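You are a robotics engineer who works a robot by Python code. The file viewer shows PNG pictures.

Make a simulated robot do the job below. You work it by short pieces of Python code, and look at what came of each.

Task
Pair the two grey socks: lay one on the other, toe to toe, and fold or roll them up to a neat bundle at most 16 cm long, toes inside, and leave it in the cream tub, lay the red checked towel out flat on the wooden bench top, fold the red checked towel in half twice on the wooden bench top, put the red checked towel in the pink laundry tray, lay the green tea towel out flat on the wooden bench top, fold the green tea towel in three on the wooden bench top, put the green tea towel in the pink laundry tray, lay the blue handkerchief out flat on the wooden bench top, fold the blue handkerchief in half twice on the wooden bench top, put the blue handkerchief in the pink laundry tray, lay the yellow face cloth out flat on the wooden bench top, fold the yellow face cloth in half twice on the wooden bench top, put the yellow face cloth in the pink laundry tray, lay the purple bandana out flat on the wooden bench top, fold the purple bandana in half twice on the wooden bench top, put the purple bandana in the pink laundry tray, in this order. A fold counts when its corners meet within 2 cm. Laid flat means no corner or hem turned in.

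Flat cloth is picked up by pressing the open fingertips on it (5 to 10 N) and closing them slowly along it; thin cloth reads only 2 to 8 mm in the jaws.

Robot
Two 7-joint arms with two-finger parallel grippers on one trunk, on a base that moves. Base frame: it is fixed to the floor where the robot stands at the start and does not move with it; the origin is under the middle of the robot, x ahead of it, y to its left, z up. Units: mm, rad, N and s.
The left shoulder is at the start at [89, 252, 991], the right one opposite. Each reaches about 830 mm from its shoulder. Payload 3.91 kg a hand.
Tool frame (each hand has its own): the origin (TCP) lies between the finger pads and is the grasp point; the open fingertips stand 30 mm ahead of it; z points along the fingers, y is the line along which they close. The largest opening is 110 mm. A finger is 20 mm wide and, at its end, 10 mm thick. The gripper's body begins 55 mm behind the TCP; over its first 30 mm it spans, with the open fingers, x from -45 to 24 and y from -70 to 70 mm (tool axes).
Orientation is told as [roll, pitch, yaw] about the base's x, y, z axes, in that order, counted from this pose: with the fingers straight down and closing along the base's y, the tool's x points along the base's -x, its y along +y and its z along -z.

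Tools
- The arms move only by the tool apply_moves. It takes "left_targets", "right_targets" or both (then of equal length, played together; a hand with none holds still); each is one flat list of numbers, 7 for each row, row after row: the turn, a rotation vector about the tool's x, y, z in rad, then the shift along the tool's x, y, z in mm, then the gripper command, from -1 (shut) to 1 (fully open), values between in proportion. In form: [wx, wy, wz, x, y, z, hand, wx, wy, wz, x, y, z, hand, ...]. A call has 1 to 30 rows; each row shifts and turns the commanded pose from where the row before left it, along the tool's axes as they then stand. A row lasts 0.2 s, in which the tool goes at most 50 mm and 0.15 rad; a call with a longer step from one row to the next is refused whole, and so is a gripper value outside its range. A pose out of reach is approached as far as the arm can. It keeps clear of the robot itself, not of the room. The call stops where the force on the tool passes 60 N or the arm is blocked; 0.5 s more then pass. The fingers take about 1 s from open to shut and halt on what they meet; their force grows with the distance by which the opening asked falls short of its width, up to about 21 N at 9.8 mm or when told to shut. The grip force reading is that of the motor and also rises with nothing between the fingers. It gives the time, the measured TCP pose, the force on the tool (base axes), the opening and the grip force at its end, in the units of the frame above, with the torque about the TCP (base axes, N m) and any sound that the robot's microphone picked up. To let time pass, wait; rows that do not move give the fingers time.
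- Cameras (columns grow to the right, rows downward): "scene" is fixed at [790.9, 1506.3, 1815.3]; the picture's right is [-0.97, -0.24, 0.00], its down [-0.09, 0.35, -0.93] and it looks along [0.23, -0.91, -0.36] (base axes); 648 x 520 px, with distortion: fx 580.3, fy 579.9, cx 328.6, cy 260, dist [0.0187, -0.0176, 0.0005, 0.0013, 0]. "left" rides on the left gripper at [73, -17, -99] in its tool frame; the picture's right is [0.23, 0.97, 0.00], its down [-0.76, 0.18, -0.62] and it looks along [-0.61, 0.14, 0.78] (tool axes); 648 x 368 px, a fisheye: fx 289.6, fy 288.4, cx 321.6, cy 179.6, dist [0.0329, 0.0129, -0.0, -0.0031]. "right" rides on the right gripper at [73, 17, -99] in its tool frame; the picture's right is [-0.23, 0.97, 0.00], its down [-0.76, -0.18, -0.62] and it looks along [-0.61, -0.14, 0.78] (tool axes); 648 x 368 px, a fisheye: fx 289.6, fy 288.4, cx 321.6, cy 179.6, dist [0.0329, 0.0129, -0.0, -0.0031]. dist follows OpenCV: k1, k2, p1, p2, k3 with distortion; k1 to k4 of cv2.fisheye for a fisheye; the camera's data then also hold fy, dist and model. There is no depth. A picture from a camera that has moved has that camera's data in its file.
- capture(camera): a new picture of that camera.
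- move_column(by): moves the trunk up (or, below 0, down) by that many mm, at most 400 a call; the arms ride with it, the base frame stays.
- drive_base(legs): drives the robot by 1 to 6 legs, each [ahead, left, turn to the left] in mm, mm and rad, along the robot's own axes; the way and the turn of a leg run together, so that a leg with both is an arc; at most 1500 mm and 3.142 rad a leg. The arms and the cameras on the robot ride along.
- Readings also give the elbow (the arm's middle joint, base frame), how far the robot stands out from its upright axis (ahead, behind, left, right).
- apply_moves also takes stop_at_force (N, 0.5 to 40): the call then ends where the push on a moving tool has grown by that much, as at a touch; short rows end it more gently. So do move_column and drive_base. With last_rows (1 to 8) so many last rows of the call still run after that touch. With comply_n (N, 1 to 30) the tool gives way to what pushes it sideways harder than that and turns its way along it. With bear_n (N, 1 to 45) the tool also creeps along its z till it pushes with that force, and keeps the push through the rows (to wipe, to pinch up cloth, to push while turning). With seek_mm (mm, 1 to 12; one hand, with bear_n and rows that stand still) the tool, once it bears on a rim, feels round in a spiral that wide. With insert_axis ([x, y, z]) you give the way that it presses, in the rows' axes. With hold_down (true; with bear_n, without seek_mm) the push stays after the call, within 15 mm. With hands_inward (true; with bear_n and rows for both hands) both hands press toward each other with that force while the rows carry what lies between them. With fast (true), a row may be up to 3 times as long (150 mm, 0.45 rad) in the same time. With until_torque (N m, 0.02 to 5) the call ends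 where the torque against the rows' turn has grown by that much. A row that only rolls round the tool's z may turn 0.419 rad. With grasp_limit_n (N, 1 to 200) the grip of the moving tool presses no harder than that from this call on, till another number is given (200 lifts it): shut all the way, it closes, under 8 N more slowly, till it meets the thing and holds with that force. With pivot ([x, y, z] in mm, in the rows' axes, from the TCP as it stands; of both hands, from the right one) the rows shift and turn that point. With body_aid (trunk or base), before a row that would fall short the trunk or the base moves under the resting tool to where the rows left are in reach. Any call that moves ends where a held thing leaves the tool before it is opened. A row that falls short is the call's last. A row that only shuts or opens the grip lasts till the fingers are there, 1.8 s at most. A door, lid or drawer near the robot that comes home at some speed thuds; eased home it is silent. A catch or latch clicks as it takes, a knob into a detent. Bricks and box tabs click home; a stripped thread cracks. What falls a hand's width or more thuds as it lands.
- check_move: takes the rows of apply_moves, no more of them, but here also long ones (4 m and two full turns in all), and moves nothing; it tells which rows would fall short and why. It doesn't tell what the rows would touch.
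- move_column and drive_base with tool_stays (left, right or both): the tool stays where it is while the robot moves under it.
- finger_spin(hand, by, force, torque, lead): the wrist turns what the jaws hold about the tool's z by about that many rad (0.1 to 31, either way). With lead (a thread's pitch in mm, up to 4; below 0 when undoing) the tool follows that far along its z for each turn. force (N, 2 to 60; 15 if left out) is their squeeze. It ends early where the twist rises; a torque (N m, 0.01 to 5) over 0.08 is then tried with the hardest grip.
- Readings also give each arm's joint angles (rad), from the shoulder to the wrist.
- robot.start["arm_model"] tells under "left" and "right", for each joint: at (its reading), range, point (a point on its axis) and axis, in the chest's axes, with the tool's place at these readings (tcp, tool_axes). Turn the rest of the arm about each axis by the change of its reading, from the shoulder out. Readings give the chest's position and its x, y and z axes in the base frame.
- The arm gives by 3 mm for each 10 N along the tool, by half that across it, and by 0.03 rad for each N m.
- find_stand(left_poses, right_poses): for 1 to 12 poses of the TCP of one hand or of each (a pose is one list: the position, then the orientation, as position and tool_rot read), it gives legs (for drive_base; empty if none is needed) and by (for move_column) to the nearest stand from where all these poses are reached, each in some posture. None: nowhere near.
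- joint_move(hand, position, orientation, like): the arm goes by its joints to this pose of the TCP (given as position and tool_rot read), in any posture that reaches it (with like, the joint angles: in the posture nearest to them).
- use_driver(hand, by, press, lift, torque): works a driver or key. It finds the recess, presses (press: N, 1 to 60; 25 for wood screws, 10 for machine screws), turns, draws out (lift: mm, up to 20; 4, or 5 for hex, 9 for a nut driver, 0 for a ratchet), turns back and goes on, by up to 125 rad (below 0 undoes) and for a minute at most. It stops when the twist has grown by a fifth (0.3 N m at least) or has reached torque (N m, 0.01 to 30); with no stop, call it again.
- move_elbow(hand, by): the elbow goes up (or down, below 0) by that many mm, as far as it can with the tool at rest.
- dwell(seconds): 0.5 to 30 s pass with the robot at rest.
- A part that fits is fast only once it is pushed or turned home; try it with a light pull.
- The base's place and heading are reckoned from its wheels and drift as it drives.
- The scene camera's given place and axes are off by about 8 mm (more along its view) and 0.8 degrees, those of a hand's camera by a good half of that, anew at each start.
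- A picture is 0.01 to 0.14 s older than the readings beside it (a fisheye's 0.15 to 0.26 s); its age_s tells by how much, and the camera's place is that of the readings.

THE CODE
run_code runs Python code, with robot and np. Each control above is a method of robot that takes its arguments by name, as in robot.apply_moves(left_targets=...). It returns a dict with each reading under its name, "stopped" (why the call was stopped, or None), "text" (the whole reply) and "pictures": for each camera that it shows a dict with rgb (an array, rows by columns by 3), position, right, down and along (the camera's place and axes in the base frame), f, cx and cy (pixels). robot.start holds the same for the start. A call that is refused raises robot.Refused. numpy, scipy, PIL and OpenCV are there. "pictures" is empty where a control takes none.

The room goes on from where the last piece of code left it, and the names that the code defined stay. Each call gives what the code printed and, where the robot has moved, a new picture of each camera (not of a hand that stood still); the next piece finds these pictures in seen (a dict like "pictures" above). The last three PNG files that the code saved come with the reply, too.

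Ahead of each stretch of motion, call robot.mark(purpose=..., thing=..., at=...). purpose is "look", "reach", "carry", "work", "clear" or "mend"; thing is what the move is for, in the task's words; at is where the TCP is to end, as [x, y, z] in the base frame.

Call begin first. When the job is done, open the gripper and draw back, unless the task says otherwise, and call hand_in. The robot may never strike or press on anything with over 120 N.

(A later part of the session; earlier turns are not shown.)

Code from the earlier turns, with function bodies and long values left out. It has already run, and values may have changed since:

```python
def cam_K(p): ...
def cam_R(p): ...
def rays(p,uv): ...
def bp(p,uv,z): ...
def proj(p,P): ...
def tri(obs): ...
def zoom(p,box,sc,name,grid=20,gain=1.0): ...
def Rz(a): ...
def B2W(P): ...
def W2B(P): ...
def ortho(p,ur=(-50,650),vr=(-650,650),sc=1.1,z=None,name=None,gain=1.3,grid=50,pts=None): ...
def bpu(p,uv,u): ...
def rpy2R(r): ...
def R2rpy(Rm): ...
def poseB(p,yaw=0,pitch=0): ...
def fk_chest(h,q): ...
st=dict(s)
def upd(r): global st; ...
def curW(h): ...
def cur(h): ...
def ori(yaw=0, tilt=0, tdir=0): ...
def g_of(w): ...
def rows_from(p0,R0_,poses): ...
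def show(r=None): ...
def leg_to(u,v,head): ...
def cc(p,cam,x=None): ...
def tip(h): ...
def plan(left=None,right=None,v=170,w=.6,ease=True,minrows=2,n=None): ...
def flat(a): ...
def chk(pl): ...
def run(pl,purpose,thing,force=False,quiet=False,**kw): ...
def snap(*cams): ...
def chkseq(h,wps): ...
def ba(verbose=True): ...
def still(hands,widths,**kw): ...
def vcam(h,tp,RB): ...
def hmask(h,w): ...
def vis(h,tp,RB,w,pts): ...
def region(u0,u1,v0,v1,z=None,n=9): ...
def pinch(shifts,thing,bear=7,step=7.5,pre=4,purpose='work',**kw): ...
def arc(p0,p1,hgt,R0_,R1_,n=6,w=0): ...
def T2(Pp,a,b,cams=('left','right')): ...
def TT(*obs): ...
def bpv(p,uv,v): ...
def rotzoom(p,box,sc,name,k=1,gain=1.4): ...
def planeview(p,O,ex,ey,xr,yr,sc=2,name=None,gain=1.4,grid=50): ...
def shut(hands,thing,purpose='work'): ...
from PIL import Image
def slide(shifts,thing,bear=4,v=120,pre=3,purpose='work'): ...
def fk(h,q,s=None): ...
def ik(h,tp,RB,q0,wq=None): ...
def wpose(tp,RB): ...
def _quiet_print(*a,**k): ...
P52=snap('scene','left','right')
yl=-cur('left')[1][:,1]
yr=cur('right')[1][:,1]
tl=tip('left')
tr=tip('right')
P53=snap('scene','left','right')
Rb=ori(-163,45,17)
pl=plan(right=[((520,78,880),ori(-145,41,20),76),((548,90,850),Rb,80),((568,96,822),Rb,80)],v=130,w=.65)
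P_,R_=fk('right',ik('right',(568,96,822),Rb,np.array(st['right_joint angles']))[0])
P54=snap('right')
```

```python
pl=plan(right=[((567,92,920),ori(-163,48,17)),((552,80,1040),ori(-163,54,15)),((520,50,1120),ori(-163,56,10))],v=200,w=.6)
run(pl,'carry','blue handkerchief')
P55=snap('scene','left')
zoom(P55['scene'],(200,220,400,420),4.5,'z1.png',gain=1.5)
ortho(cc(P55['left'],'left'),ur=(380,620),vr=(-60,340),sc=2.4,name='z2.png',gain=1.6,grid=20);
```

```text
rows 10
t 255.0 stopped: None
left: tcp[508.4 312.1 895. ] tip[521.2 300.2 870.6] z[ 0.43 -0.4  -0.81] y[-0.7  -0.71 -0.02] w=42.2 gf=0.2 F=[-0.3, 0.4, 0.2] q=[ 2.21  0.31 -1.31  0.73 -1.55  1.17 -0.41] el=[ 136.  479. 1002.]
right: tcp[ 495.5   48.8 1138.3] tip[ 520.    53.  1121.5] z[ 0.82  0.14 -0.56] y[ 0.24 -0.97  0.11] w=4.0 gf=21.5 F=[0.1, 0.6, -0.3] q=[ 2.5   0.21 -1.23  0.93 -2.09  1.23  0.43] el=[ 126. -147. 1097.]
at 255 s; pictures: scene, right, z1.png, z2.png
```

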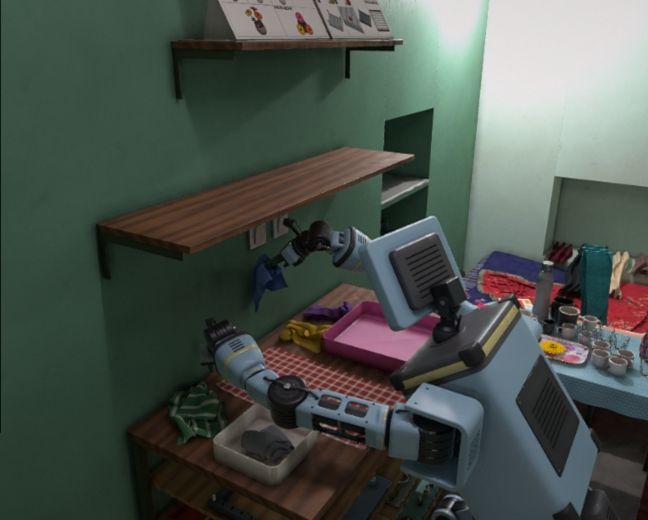

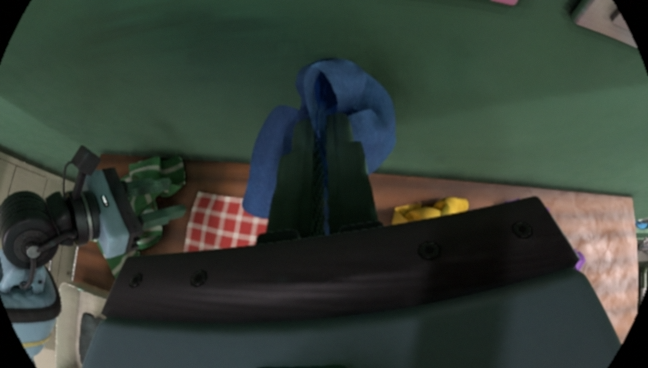

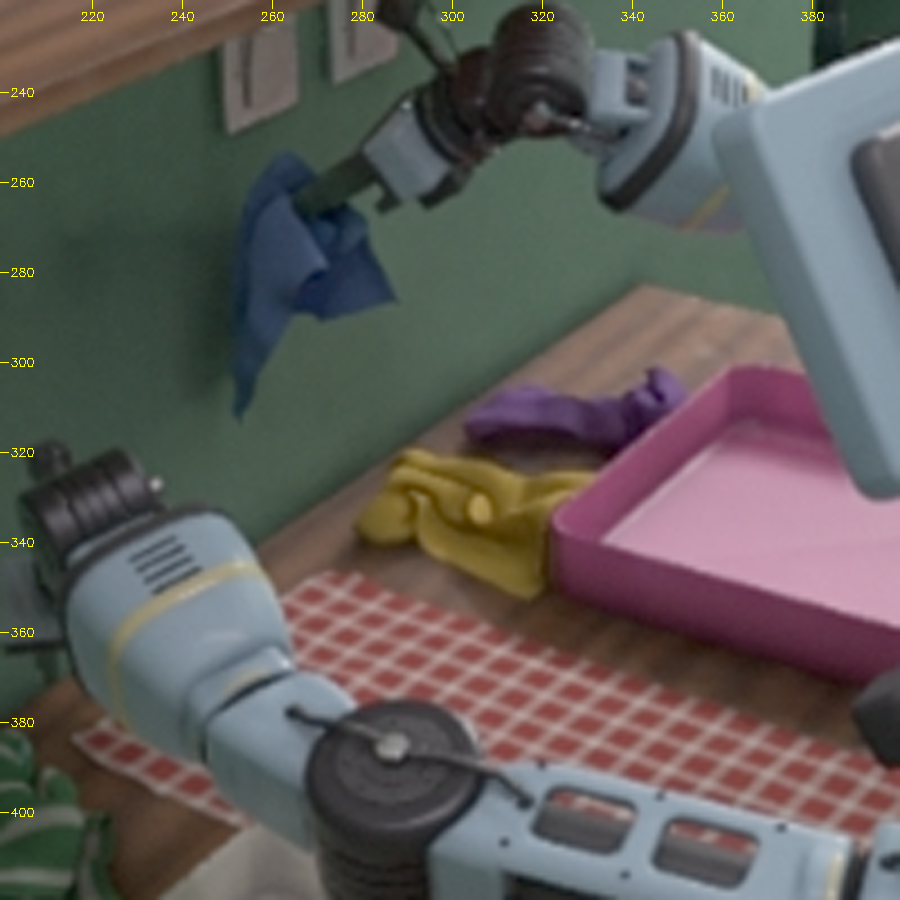

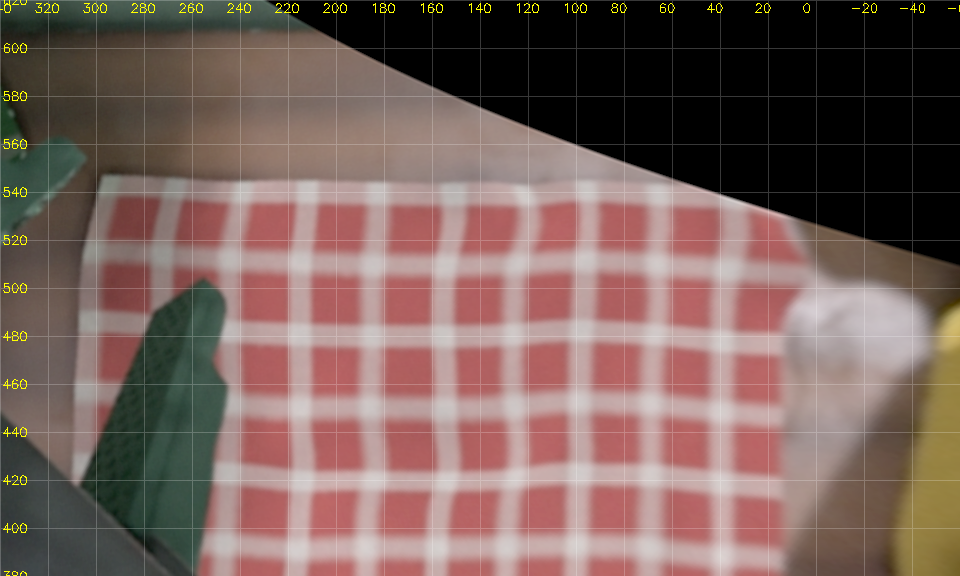

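```python
pl=plan(right=[((465,-150,1110),ori(-170,48,-5)),((370,-400,1075),ori(-180,35,-25)),((300,-485,990),ori(-180,25,-30)),((215,-490,850),ori(-180,15,-30))],v=260,w=.6)
run(pl,'carry','blue handkerchief')
P56=snap('scene','right')
```

```text
rows 20
t 260.9 stopped: None
left: tcp[508.5 312.  895.1] tip[521.3 300.1 870.7] z[ 0.43 -0.4  -0.81] y[-0.7  -0.71 -0.02] w=42.2 gf=0.2 F=[-0.8, 0.4, 0.0] q=[ 2.21  0.31 -1.31  0.73 -1.55  1.17 -0.41] el=[ 136.  479. 1002.]
right: tcp[ 207.3 -485.7  877.2] tip[ 213.9 -489.5  848.2] z[ 0.22 -0.13 -0.97] y[-0.02 -0.99  0.13] w=3.9 gf=21.1 F=[0.1, 0.4, -0.3] q=[ 2.15  1.51 -1.31  1.51 -1.72  1.56  0.  ] el=[-136. -432.  995.]
at 261 s; pictures: scene, right
```

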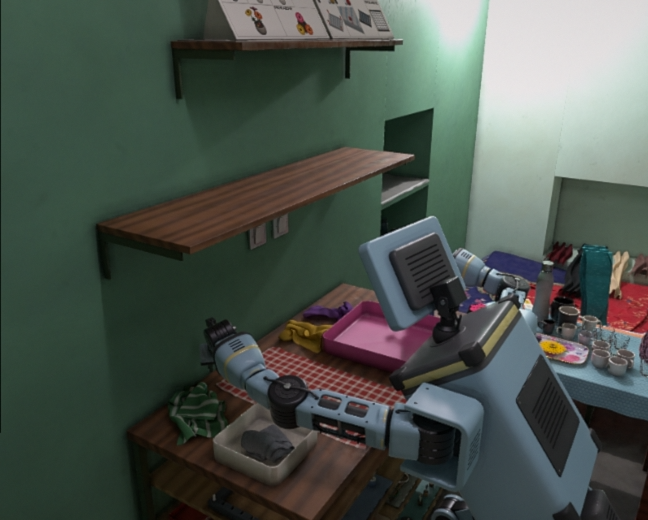

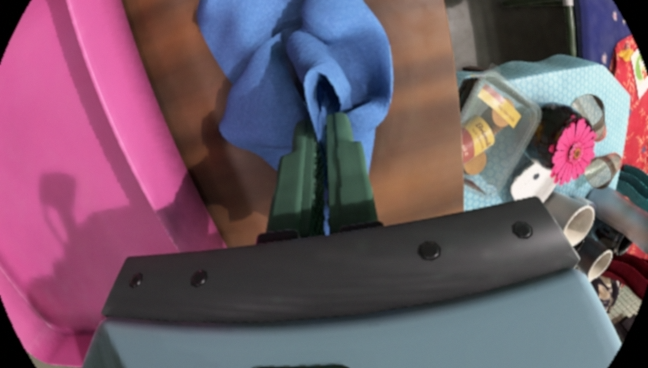

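```python
pl=plan(right=[((205,-490,832),None,0),((205,-490,832),None,50),((215,-480,900),ori(-180,12,-20),50),((250,-440,985),ori(-180,12,-10),45)],v=200)
run(pl,'clear','blue handkerchief',quiet=True)
P57=snap('right')
Rs=ori(-180,21,0)
pl=plan(right=[((380,-200,975),ori(-180,17,0),42),((460,10,900),Rs,42),((478,32,850),Rs,42)],v=280)
run(pl,'mend','red checked towel')
P58=snap('right','scene')
ortho(cc(P57['right'],'right'),ur=(60,620),vr=(-620,-200),sc=1.7,name='z2.png',gain=1.3,grid=50);
ortho(cc(P58['right'],'right'),ur=(400,620),vr=(-80,160),sc=3.4,name='z1.png',gain=1.4,grid=20);
```

```text
rows 15
t 267.3 stopped: None
left: tcp[508.4 312.  895.2] tip[521.1 300.1 870.8] z[ 0.42 -0.4  -0.81] y[-0.7  -0.71 -0.02] w=42.2 gf=0.0 F=[0.5, -0.1, -0.2] q=[ 2.21  0.31 -1.3   0.73 -1.56  1.17 -0.41] el=[ 136.  475. 1004.]
right: tcp[465.8  32.7 878.3] tip[476.4  32.6 850.2] z[ 0.35 -0.01 -0.94] y[-0. -1.  0.] w=41.7 gf=0.1 F=[0.4, 0.1, 0.2] q=[ 2.23  0.19 -1.37  0.87 -1.92  1.46  0.68] el=[ 145. -135. 1006.]
at 267 s; pictures: scene, right, z2.png, z1.png
```

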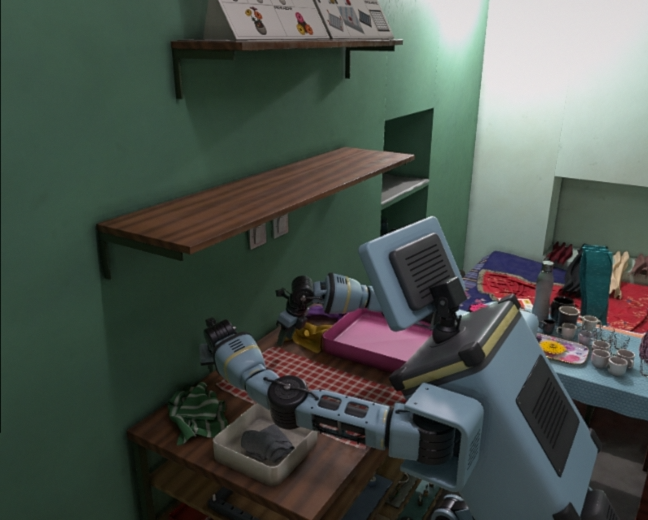

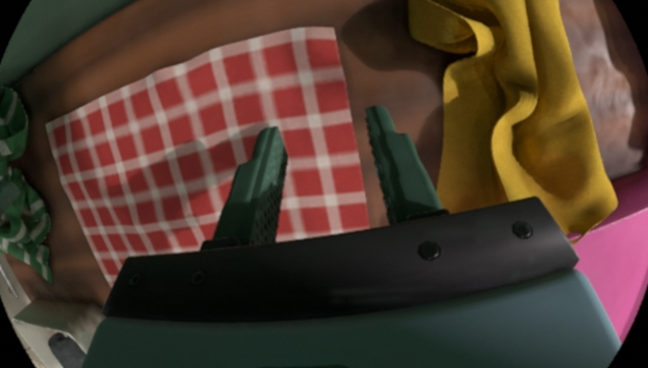

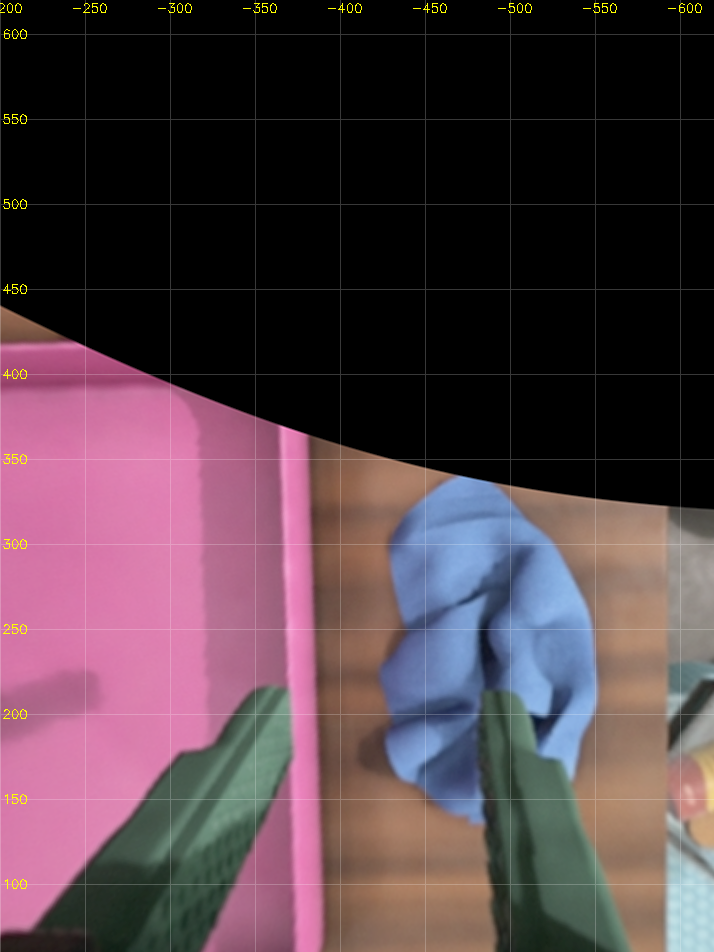

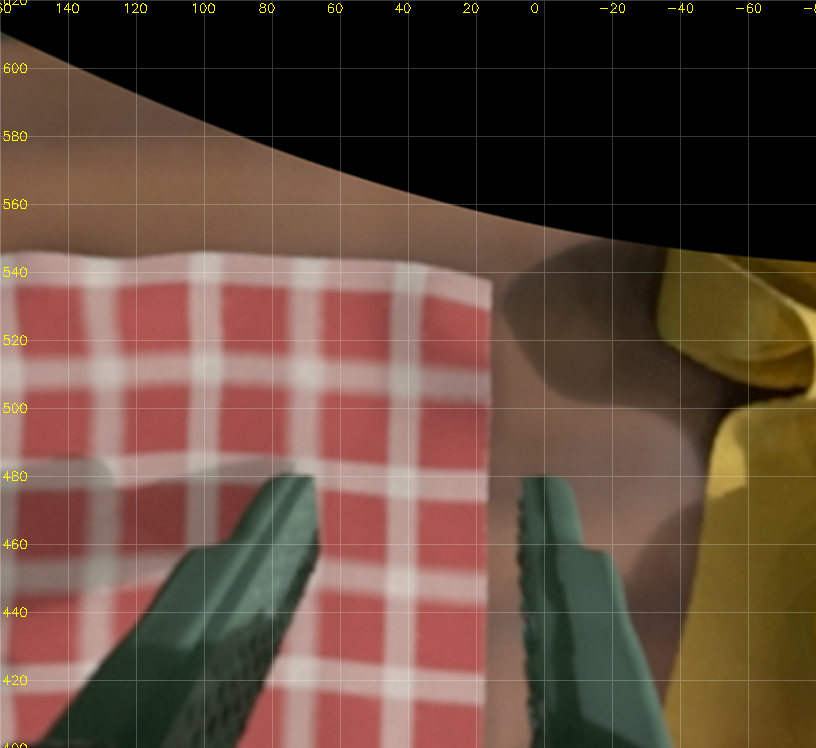

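```python
P58.update(snap('left'))
a=ortho(cc(P58['left'],'left'),ur=(-30,600),vr=(-60,380),sc=1.4,gain=1.6,grid=50)
b=ortho(cc(P58['scene'],'scene'),ur=(-30,600),vr=(-60,380),sc=1.4,gain=1.6,grid=50)
Image.fromarray(np.hstack([a,b])).save('z1.png')
zoom(P58['left'],(480,200,648,368),5,'z2.png',gain=1.6)
```

```text
at 267 s; pictures: z1.png, z2.png
```

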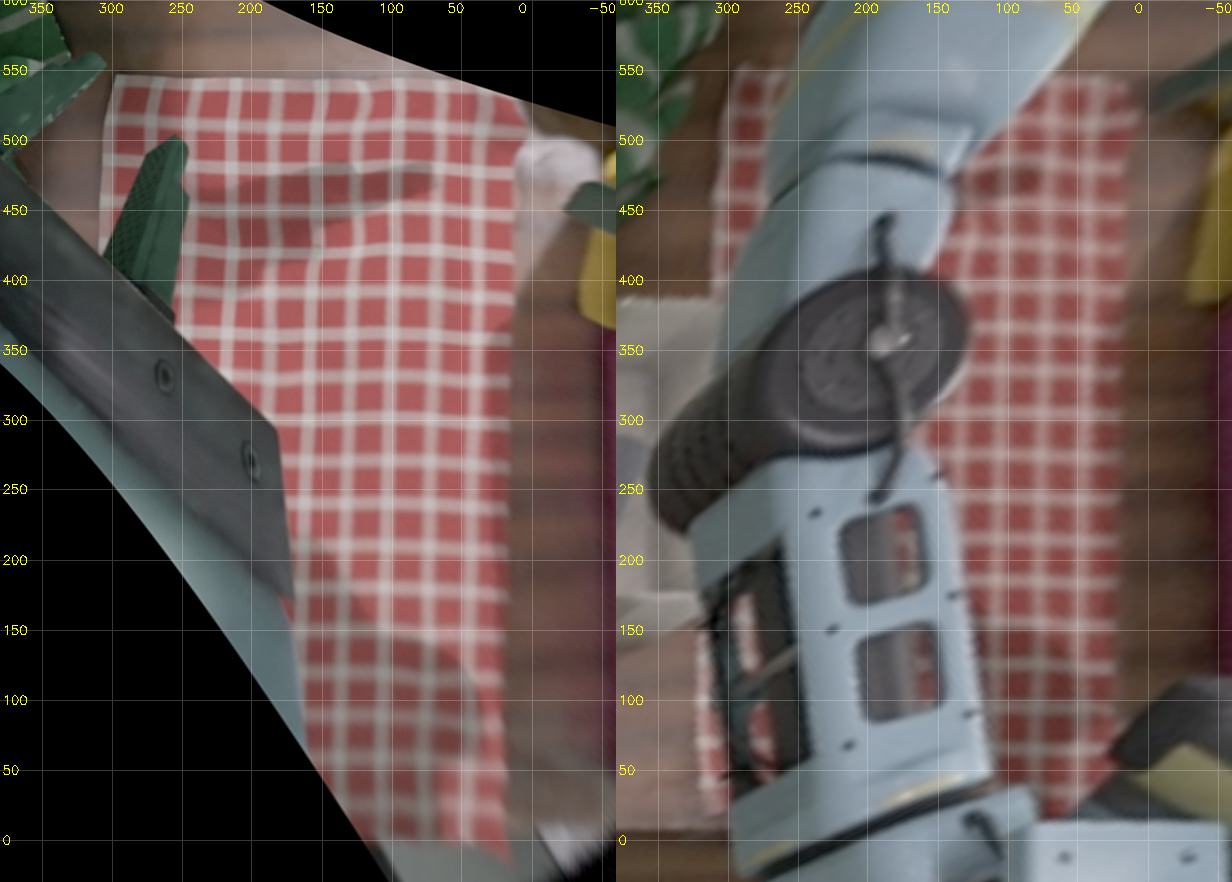

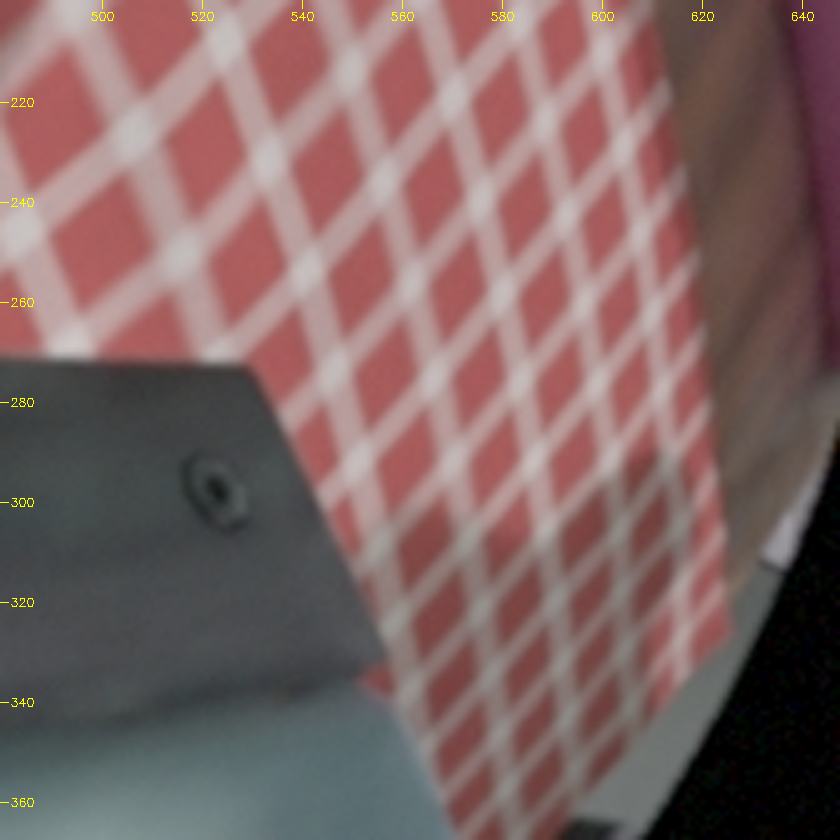

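```python
def hand_pts(h):
    g=lambda xs,ys,zs:np.array([[x,y,z] for x in xs for y in ys for z in zs],float)
    a=np.linspace(0,2*np.pi,12,endpoint=False)
    cyl=np.array([[50*np.cos(t),50*np.sin(t),z] for t in a for z in(-140,-170,-200,-230)])
    return np.vstack([g(np.linspace(-45,24,5),np.linspace(-70,70,9),(-55,-70,-85)),g(np.linspace(-48,35,4),np.linspace(-62,62,7),(-100,-120)),g((-20,0,20),(-20,0,20),(-20,0,20))+[73,-17 if h=='left' else 17,-99],cyl])
OBS={'tray':((30,-390,0),(385,-46,859)),'tub':((130,349,0),(333,552,869)),'bench':((10,-590,0),(612,590,801)),'wall':((608,-2000,0),(900,2000,3000)),'shelf':((311,-700,1370),(620,700,1410))}
def clear(h,tp,RB,w=40,skip=()):
    c=np.array(tp,float)-30*RB[:,2];Pb=c+hand_pts(h)@RB.T
    Pf=c+np.array([[x,s*(w/2+t),z] for x in(-10,10) for s in(-1,1) for t,z in((0,30),(10,30),(16,5),(22,-25),(26,-55))])@RB.T
    o={}
    for k,(lo,hi) in OBS.items():
        if k in skip: continue
        X=Pb if k=='bench' else np.vstack([Pb,Pf])
        d=np.maximum(np.array(lo)-X,X-np.array(hi));o[k]=int(round(np.where((d<0).all(1),d.max(1),np.linalg.norm(np.maximum(d,0),axis=1)).min()))
    o['ftip']=round(float(Pf[:,2].min()-801),1)
    sh=np.array([-189,401 if h=='left' else -103,991.]) if 'SH' not in globals() else SH[h]
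    wr=c-RB[:,2]*190
    o['reach']=int(np.linalg.norm(wr-sh))
    return {k:v for k,v in o.items() if v<60 or k=='reach'}
def pclear(pl,skip=()):
    for h,(pp,rr,gg) in pl['path'].items():
        L=[clear(h,p,R_,g,skip) for p,R_,g in zip(pp,rr,gg)]
        print(h,{k:min(l.get(k,99) for l in L) for k in set().union(*L) if k!='reach'},'reach',min(l['reach'] for l in L),max(l['reach'] for l in L))
def hv(a): return np.array([np.cos(np.radians(a)),np.sin(np.radians(a)),0.])
RL=ori(135,42,-45);RR=ori(-135,39,45)
print(clear('left',(538,279,809),RL),clear('right',(530,34,809),RR))
for t,td in((30,120),(20,150),(22,135),(15,120)): print(t,td,clear('right',(38,47,812),ori(-45,t,td)),clear('left',(42,282,812),ori(45,t,-td)))
cL=np.array([546,298,0.]);cR=np.array([538,15,0.])
pL=cL-20*hv(45)+7*hv(-45);pR=cR-20*hv(-45)+7*hv(45)
pl=plan(left=[(pL+[-3,3,845],RL,42),(pL+[-2,2,830],RL,42)],right=[(pR+[-10,-3,850],ori(-145,35,35),42),(pR+[-2,-2,830],RR,42)],v=120,w=.65)
pclear(pl);run(pl,'reach','red checked towel')
P59=snap('left','right')
a=ortho(cc(P59['left'],'left'),ur=(470,590),vr=(230,350),sc=5,gain=1.6,grid=20,pts=[cL])
b=ortho(cc(P59['right'],'right'),ur=(470,590),vr=(-40,80),sc=5,gain=1.4,grid=20,pts=[cR])
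Image.fromarray(np.hstack([a,b])).save('z1.png')
```

```text
{'bench': 41, 'wall': 44, 'ftip': 1.3, 'reach': 623} {'tray': 45, 'bench': 46, 'wall': 49, 'ftip': 1.7, 'reach': 622}
30 120 {'tray': -4, 'bench': 54, 'ftip': 2.3, 'reach': 287} {'tub': 25, 'bench': 54, 'ftip': 2.3, 'reach': 287}
20 150 {'tray': 24, 'ftip': 5.0, 'reach': 314} {'tub': 41, 'ftip': 5.0, 'reach': 308}
22 135 {'tray': 15, 'ftip': 7.3, 'reach': 300} {'tub': 36, 'ftip': 7.3, 'reach': 296}
15 120 {'tray': 19, 'ftip': 6.5, 'reach': 276} {'tub': 47, 'ftip': 6.5, 'reach': 270}
left {'ftip': 22.3, 'wall': 46} reach 619 621
right {'tray': 56, 'ftip': 22.7, 'wall': 52} reach 603 619
rows 9
t 269.6 stopped: None
left: tcp[519.5 293.9 852.6] tip[533.7 279.7 830.3] z[ 0.47 -0.47 -0.74] y[-0.71 -0.71  0.  ] w=42.2 gf=0.0 F=[0.6, -0.9, 0.5] q=[ 2.1   0.3  -1.25  0.72 -1.54  1.01 -0.47] el=[135. 476. 966.]
right: tcp[514.2  19.9 852. ] tip[527.7  33.4 828.9] z[ 0.45  0.45 -0.77] y[ 0.71 -0.71  0.  ] w=41.7 gf=0.0 F=[0.6, 0.1, -0.4] q=[ 2.08  0.27 -1.17  0.74 -1.66  1.09 -0.42] el=[ 140. -164.  963.]
at 270 s; pictures: scene, right, left, z1.png
```

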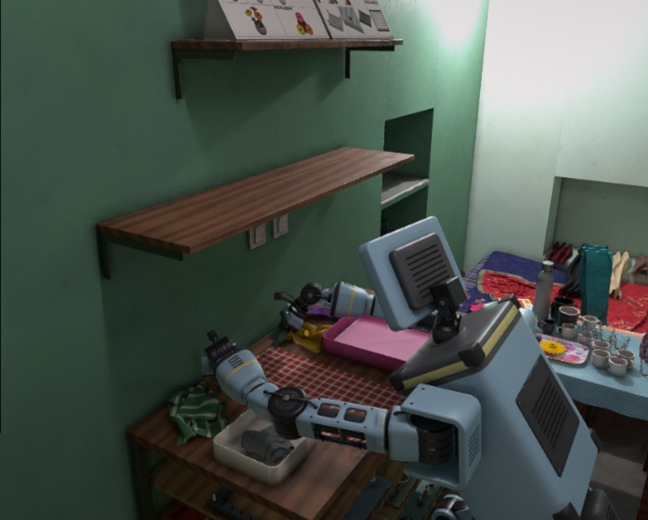

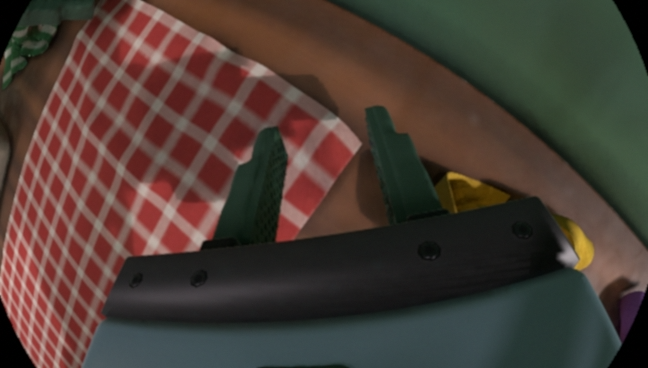

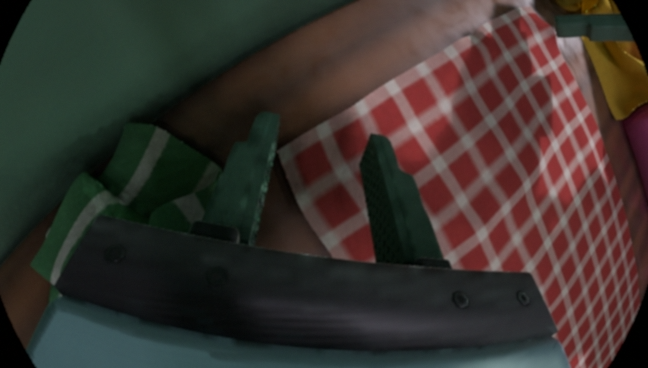

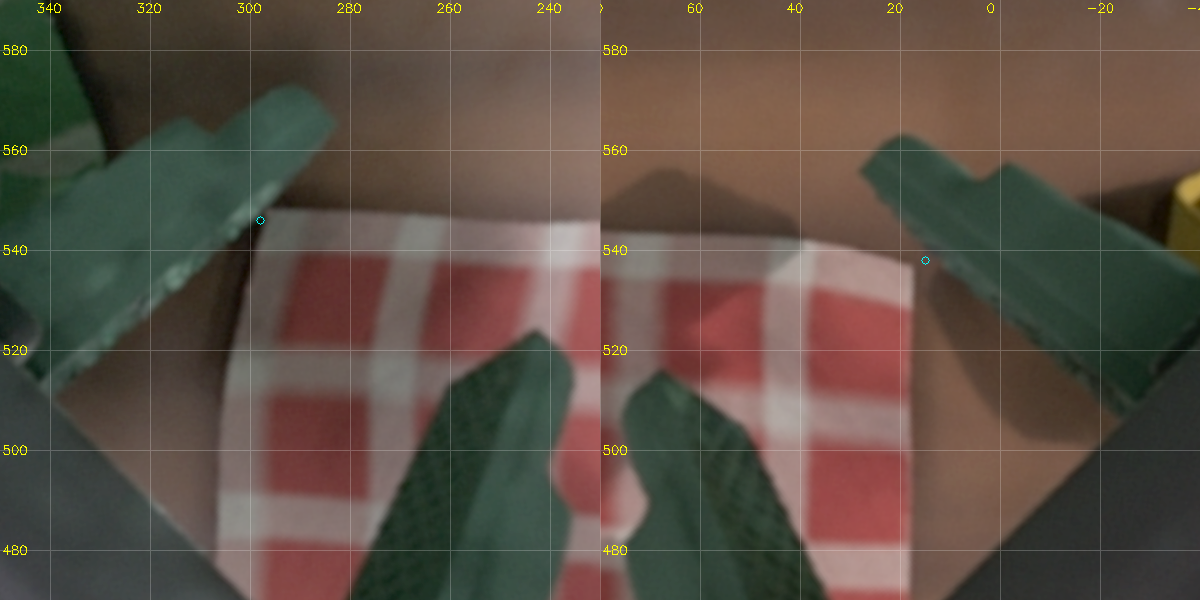

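```python
cL=np.array([547.5,297.5,0.]);cR=np.array([537.5,17,0.])
pL=cL-20*hv(45)+3*hv(-45);pR=cR-20*hv(-45)+3*hv(45)
pl=plan(left=[(pL+[0,0,813],RL,42)],right=[(pR+[0,0,812.5],RR,42)],v=80)
run(pl,'reach','red checked towel',quiet=True)
pinch({'left':-21*hv(45),'right':-21*hv(-45)},'red checked towel')
P60=snap('left','right')
```

```text
t 273.1 stopped: None
left: tcp[514.5 274.9 830.6] tip[529.  260.7 808.5] z[ 0.48 -0.47 -0.74] y[-0.71 -0.71 -0.01] w=2.6 gf=14.2 F=[1.1, 1.1, 8.9] q=[ 2.06  0.3  -1.28  0.79 -1.58  0.95 -0.41] el=[136. 473. 951.]
right: tcp[503.3  38.8 831.5] tip[516.7  52.2 808.3] z[ 0.45  0.45 -0.77] y[ 0.71 -0.71  0.  ] w=2.6 gf=13.3 F=[0.7, -1.4, 8.0] q=[ 2.04  0.28 -1.2   0.83 -1.7   1.04 -0.33] el=[ 138. -168.  945.]
at 273 s; pictures: scene, right, left
```

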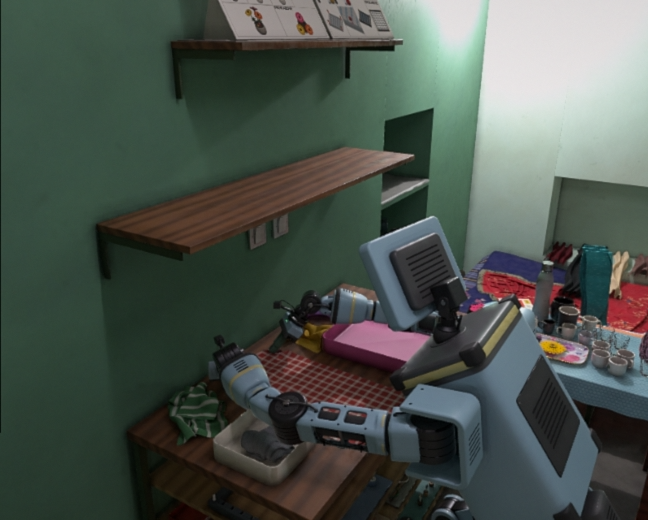

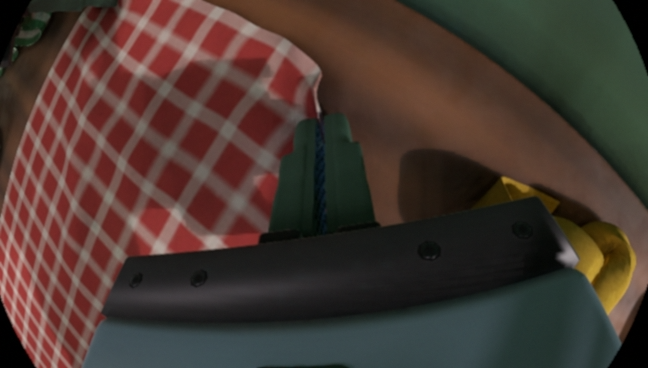

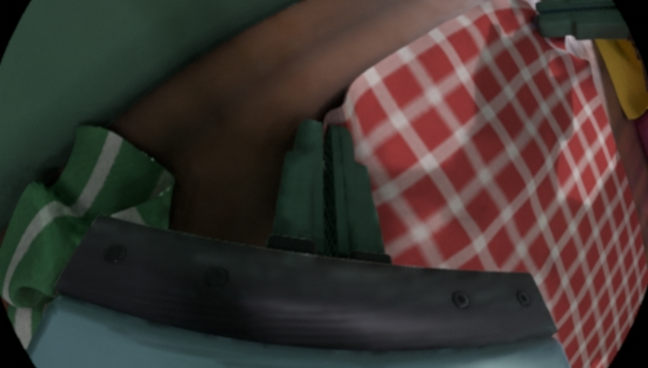

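```python
U=[495,425,345,270,190,115,66];H=[48,128,185,205,178,115,52];YW=[130,118,103,90,75,60,49];TL=[42,41,38,34,30,25,23];TD=[50,62,77,90,105,120,132]
VL=[264,269,272,274,274,274,274];VR=[52,52,53,54,54,54,53];DU=[11,9,6,4,3,2,2]
pl=plan(left=[((u,v,803+h),ori(y,t,-d)) for u,v,h,y,t,d in zip(U,VL,H,YW,TL,TD)],
        right=[((u-du,v,803+h),ori(-y,t,d)) for u,v,h,y,t,d,du in zip(U,VR,H,YW,TL,TD,DU)],v=170,w=.6)
pclear(pl);run(pl,'work','red checked towel')
P61=snap('left','right','scene')
a=ortho(cc(P61['left'],'left'),ur=(-30,150),vr=(220,370),sc=4,gain=1.6,grid=20)
b=ortho(cc(P61['right'],'right'),ur=(-30,150),vr=(-40,110),sc=4,gain=1.4,grid=20)
Image.fromarray(np.hstack([a,b])).save('z1.png')
```

```text
left {'bench': 46, 'ftip': 7.6, 'tub': 52} reach 325 609
right {'tray': 46, 'bench': 51, 'ftip': 7.8} reach 330 604
rows 20
t 277.6 stopped: None
left: tcp[ 76.2 283.4 881. ] tip[ 68.  274.6 853.5] z[-0.27 -0.29 -0.92] y[-0.75  0.66  0.01] w=2.4 gf=14.7 F=[-0.8, -2.0, 0.0] q=[ 2.04  0.81 -1.16  2.26 -1.16  1.6  -0.8 ] el=[ 58. 625. 961.]
right: tcp[ 72.5  49.6 878.4] tip[ 64.3  58.3 850.9] z[-0.27  0.29 -0.92] y[ 0.75  0.66 -0.02] w=2.7 gf=13.3 F=[0.9, 1.8, -0.8] q=[ 1.96  0.68 -1.09  2.25 -1.22  1.64 -0.68] el=[  86. -289.  938.]
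at 278 s; pictures: scene, right, left, z1.png
```

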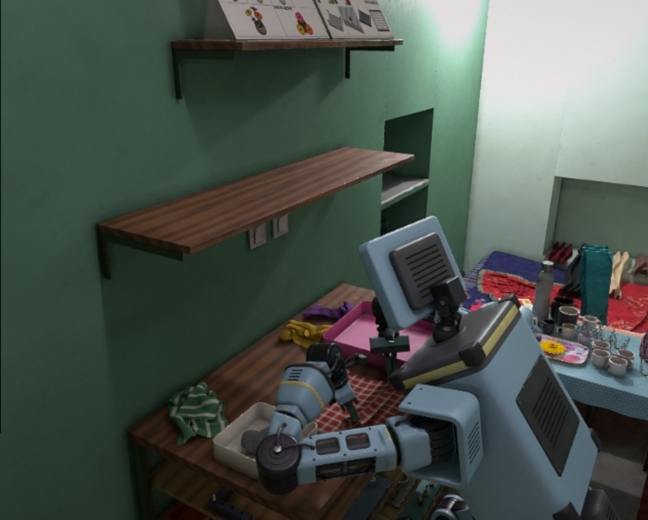

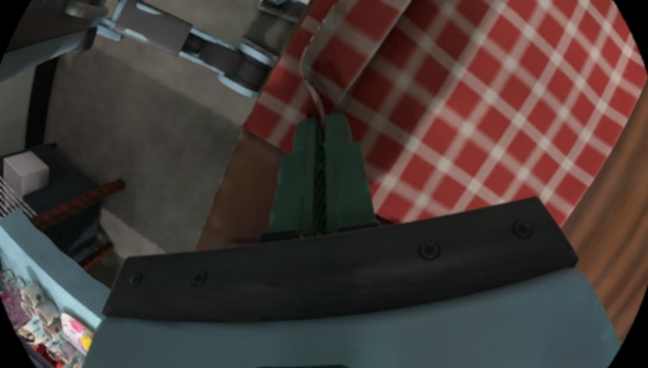

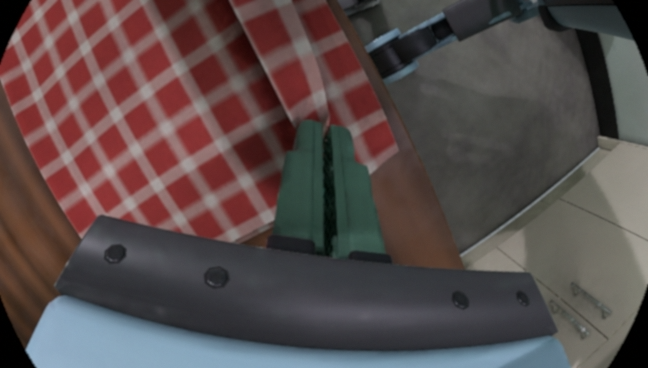

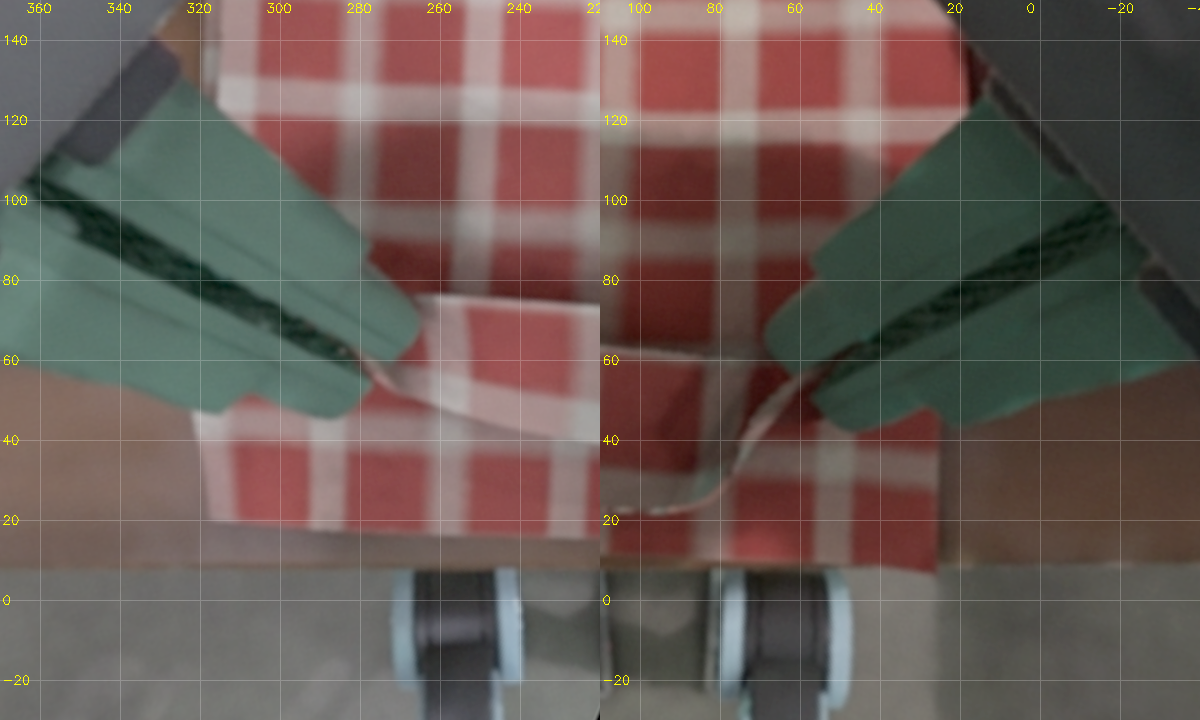

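```python
RL=ori(45,20,-115);RR=ori(-45,18,122)
pl=plan(left=[((53,274.5,828),ori(46,21,-122)),((48,274.5,812),RL)],right=[((43,60.5,828),ori(-46,20,126)),((36,61.5,812),RR)],v=70)
pclear(pl);run(pl,'work','red checked towel',quiet=True)
pl=plan(left=[((44,279,814),None,42),((46,281,850),None,46),((85,275,915),ori(45,18,-120),46)],right=[((32,57,814),None,42),((34,55,850),None,46),((75,55,915),ori(-45,18,122),46)],v=110)
pclear(pl);run(pl,'clear','red checked towel')
P62=snap('left','right','scene')
a=ortho(cc(P62['left'],'left'),ur=(-30,330),vr=(130,400),sc=2.3,gain=1.6,grid=20)
b=ortho(cc(P62['right'],'right'),ur=(-30,330),vr=(-70,200),sc=2.3,gain=1.4,grid=20)
Image.fromarray(np.hstack([a,b])).save('z1.png')
```

```text
left {'ftip': 6.6, 'tub': 42} reach 276 323
right {'tray': 17, 'ftip': 7.3} reach 283 328
left {'ftip': 6.5, 'tub': 43} reach 270 342
right {'tray': 18, 'ftip': 8.1} reach 277 343
rows 9
t 281.5 stopped: None
left: tcp[ 88.9 283.6 941.2] tip[ 84.1 275.5 912.7] z[-0.16 -0.27 -0.95] y[-0.71  0.7  -0.08] w=46.3 gf=0.1 F=[0.5, -0.1, 0.5] q=[ 2.17  0.77 -1.09  2.21 -1.11  1.68 -0.82] el=[  67.  613. 1001.]
right: tcp[ 79.3  46.1 943. ] tip[ 74.6  54.  914.4] z[-0.16  0.26 -0.95] y[0.71 0.7  0.07] w=45.4 gf=0.1 F=[-0.6, -0.2, 1.0] q=[ 2.12  0.64 -1.01  2.22 -1.16  1.74 -0.69] el=[  96. -277.  985.]
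at 281 s; pictures: scene, right, left, z1.png
```

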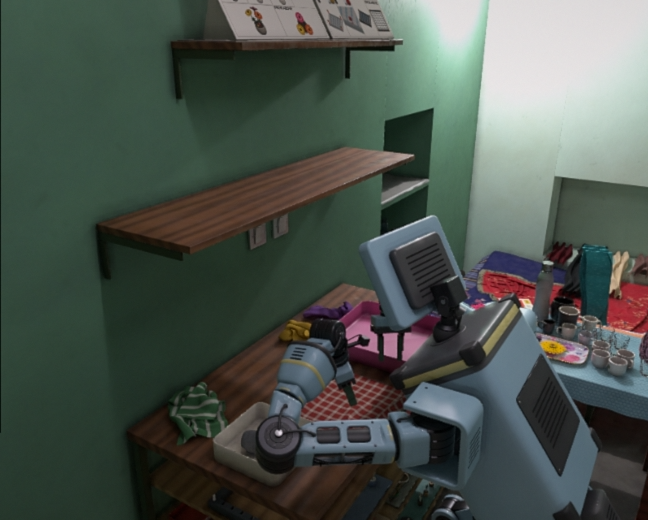

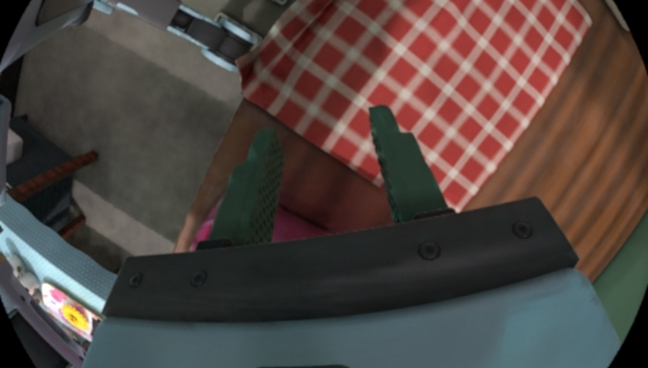

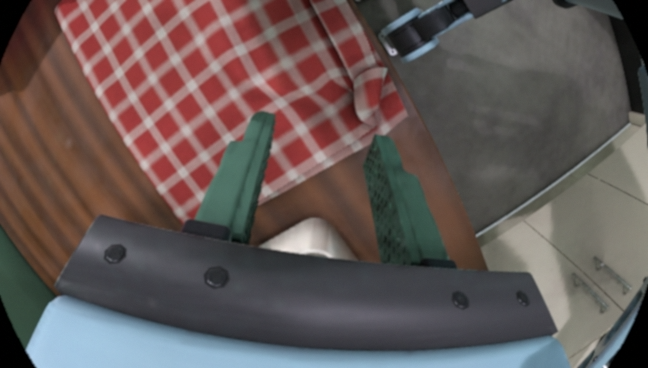

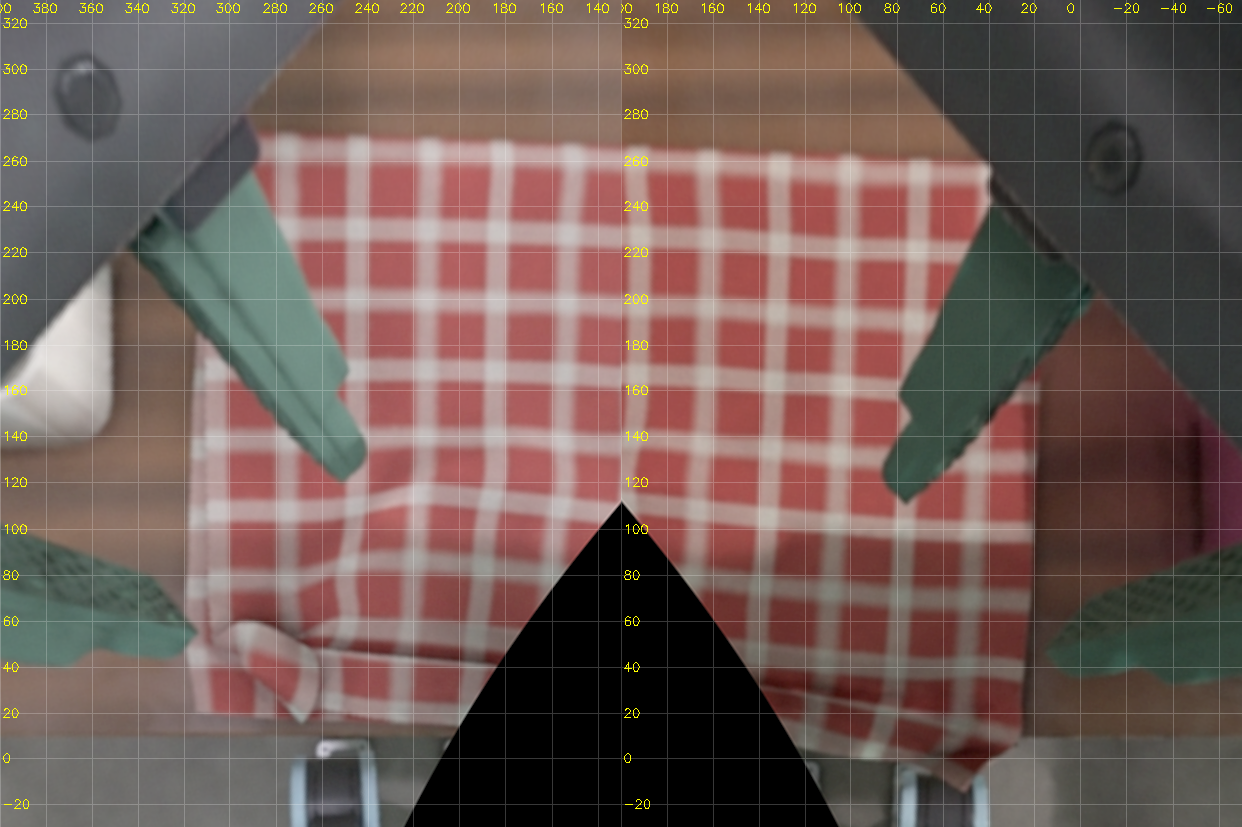

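```python
zoom(P62['left'],(270,0,430,160),6,'z1.png',gain=1.6)
zoom(P62['right'],(220,0,380,140),6,'z2.png',gain=1.8)
```

```text
at 281 s; pictures: z1.png, z2.png
```

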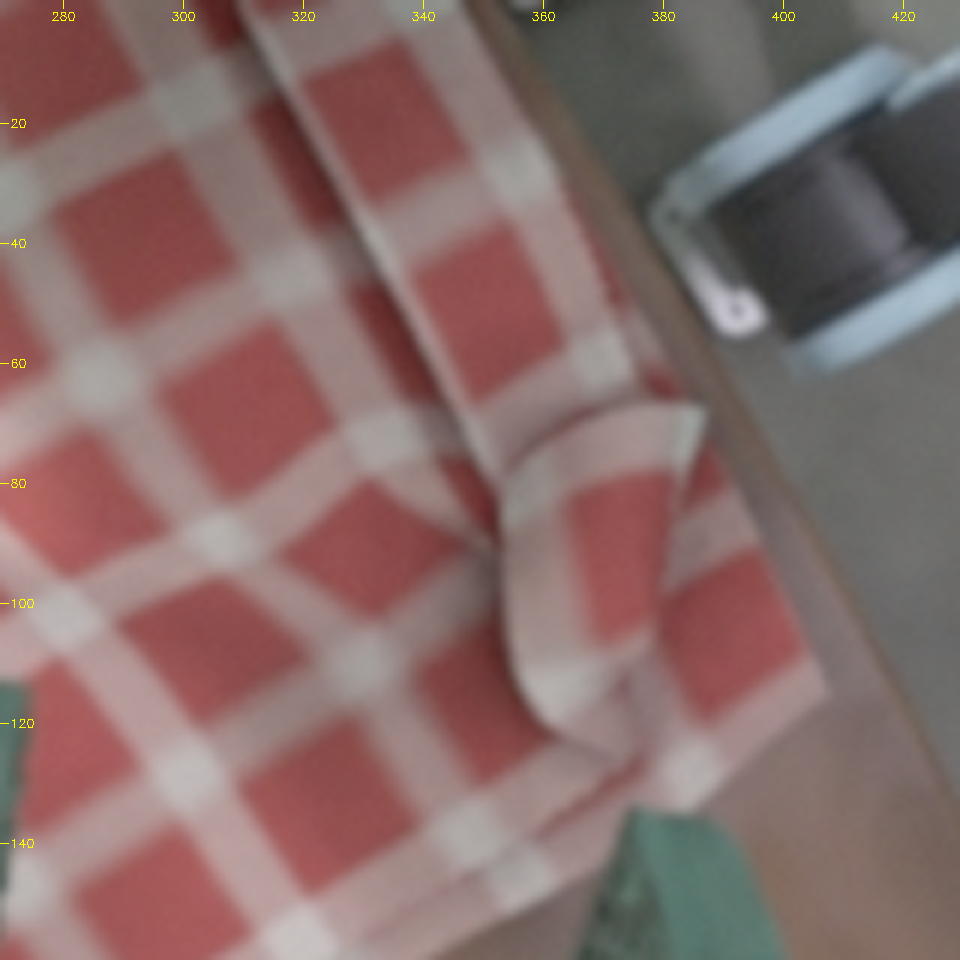

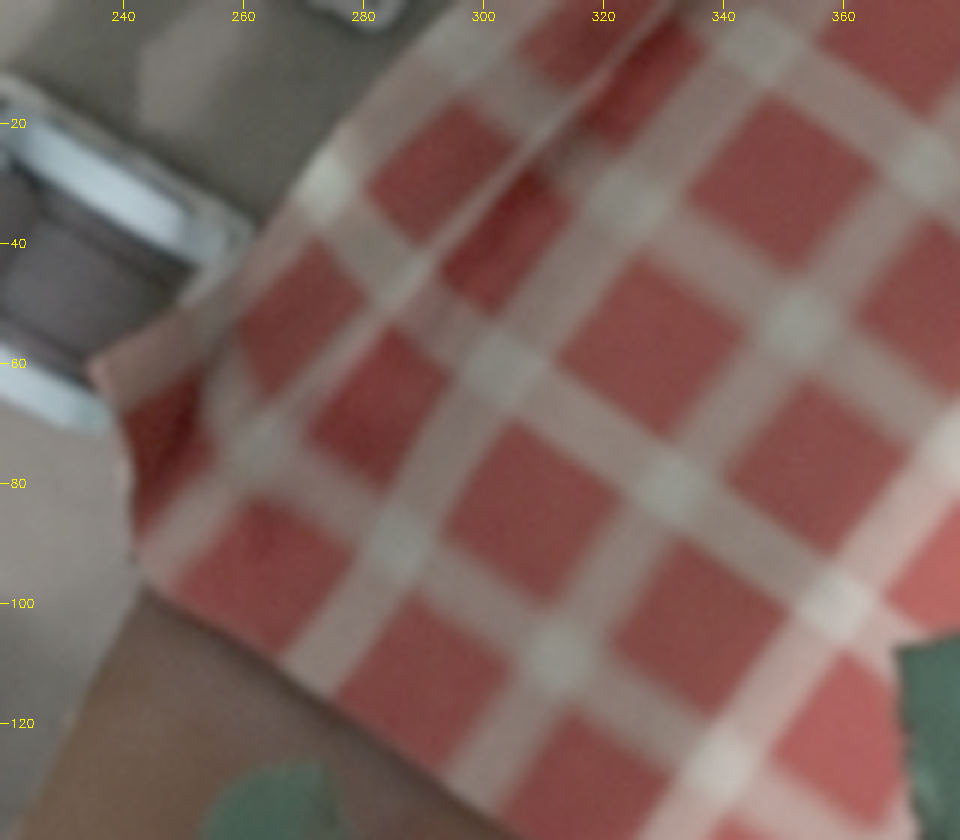

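```python
upd(robot.dwell(seconds=3))
P63=snap('left','right')
a=ortho(cc(P63['left'],'left'),ur=(-30,130),vr=(200,350),sc=4,gain=1.6,grid=20)
b=ortho(cc(P63['right'],'right'),ur=(-30,130),vr=(-10,140),sc=4,gain=1.6,grid=20)
Image.fromarray(np.hstack([a,b])).save('z1.png')
a=ortho(cc(P61['left'],'left'),ur=(0,330),vr=(130,400),sc=2.3,gain=1.6,grid=20)
b=ortho(cc(P61['right'],'right'),ur=(0,330),vr=(-70,200),sc=2.3,gain=1.4,grid=20)
Image.fromarray(np.hstack([a,b])).save('z2.png')
for h in('left','right'): print(W2B(cc(P63[h],h)['position']).round())
```

```text
[  67.  248. 1053.]
[  59.   79. 1061.]
at 284 s; pictures: scene, z1.png, z2.png
```

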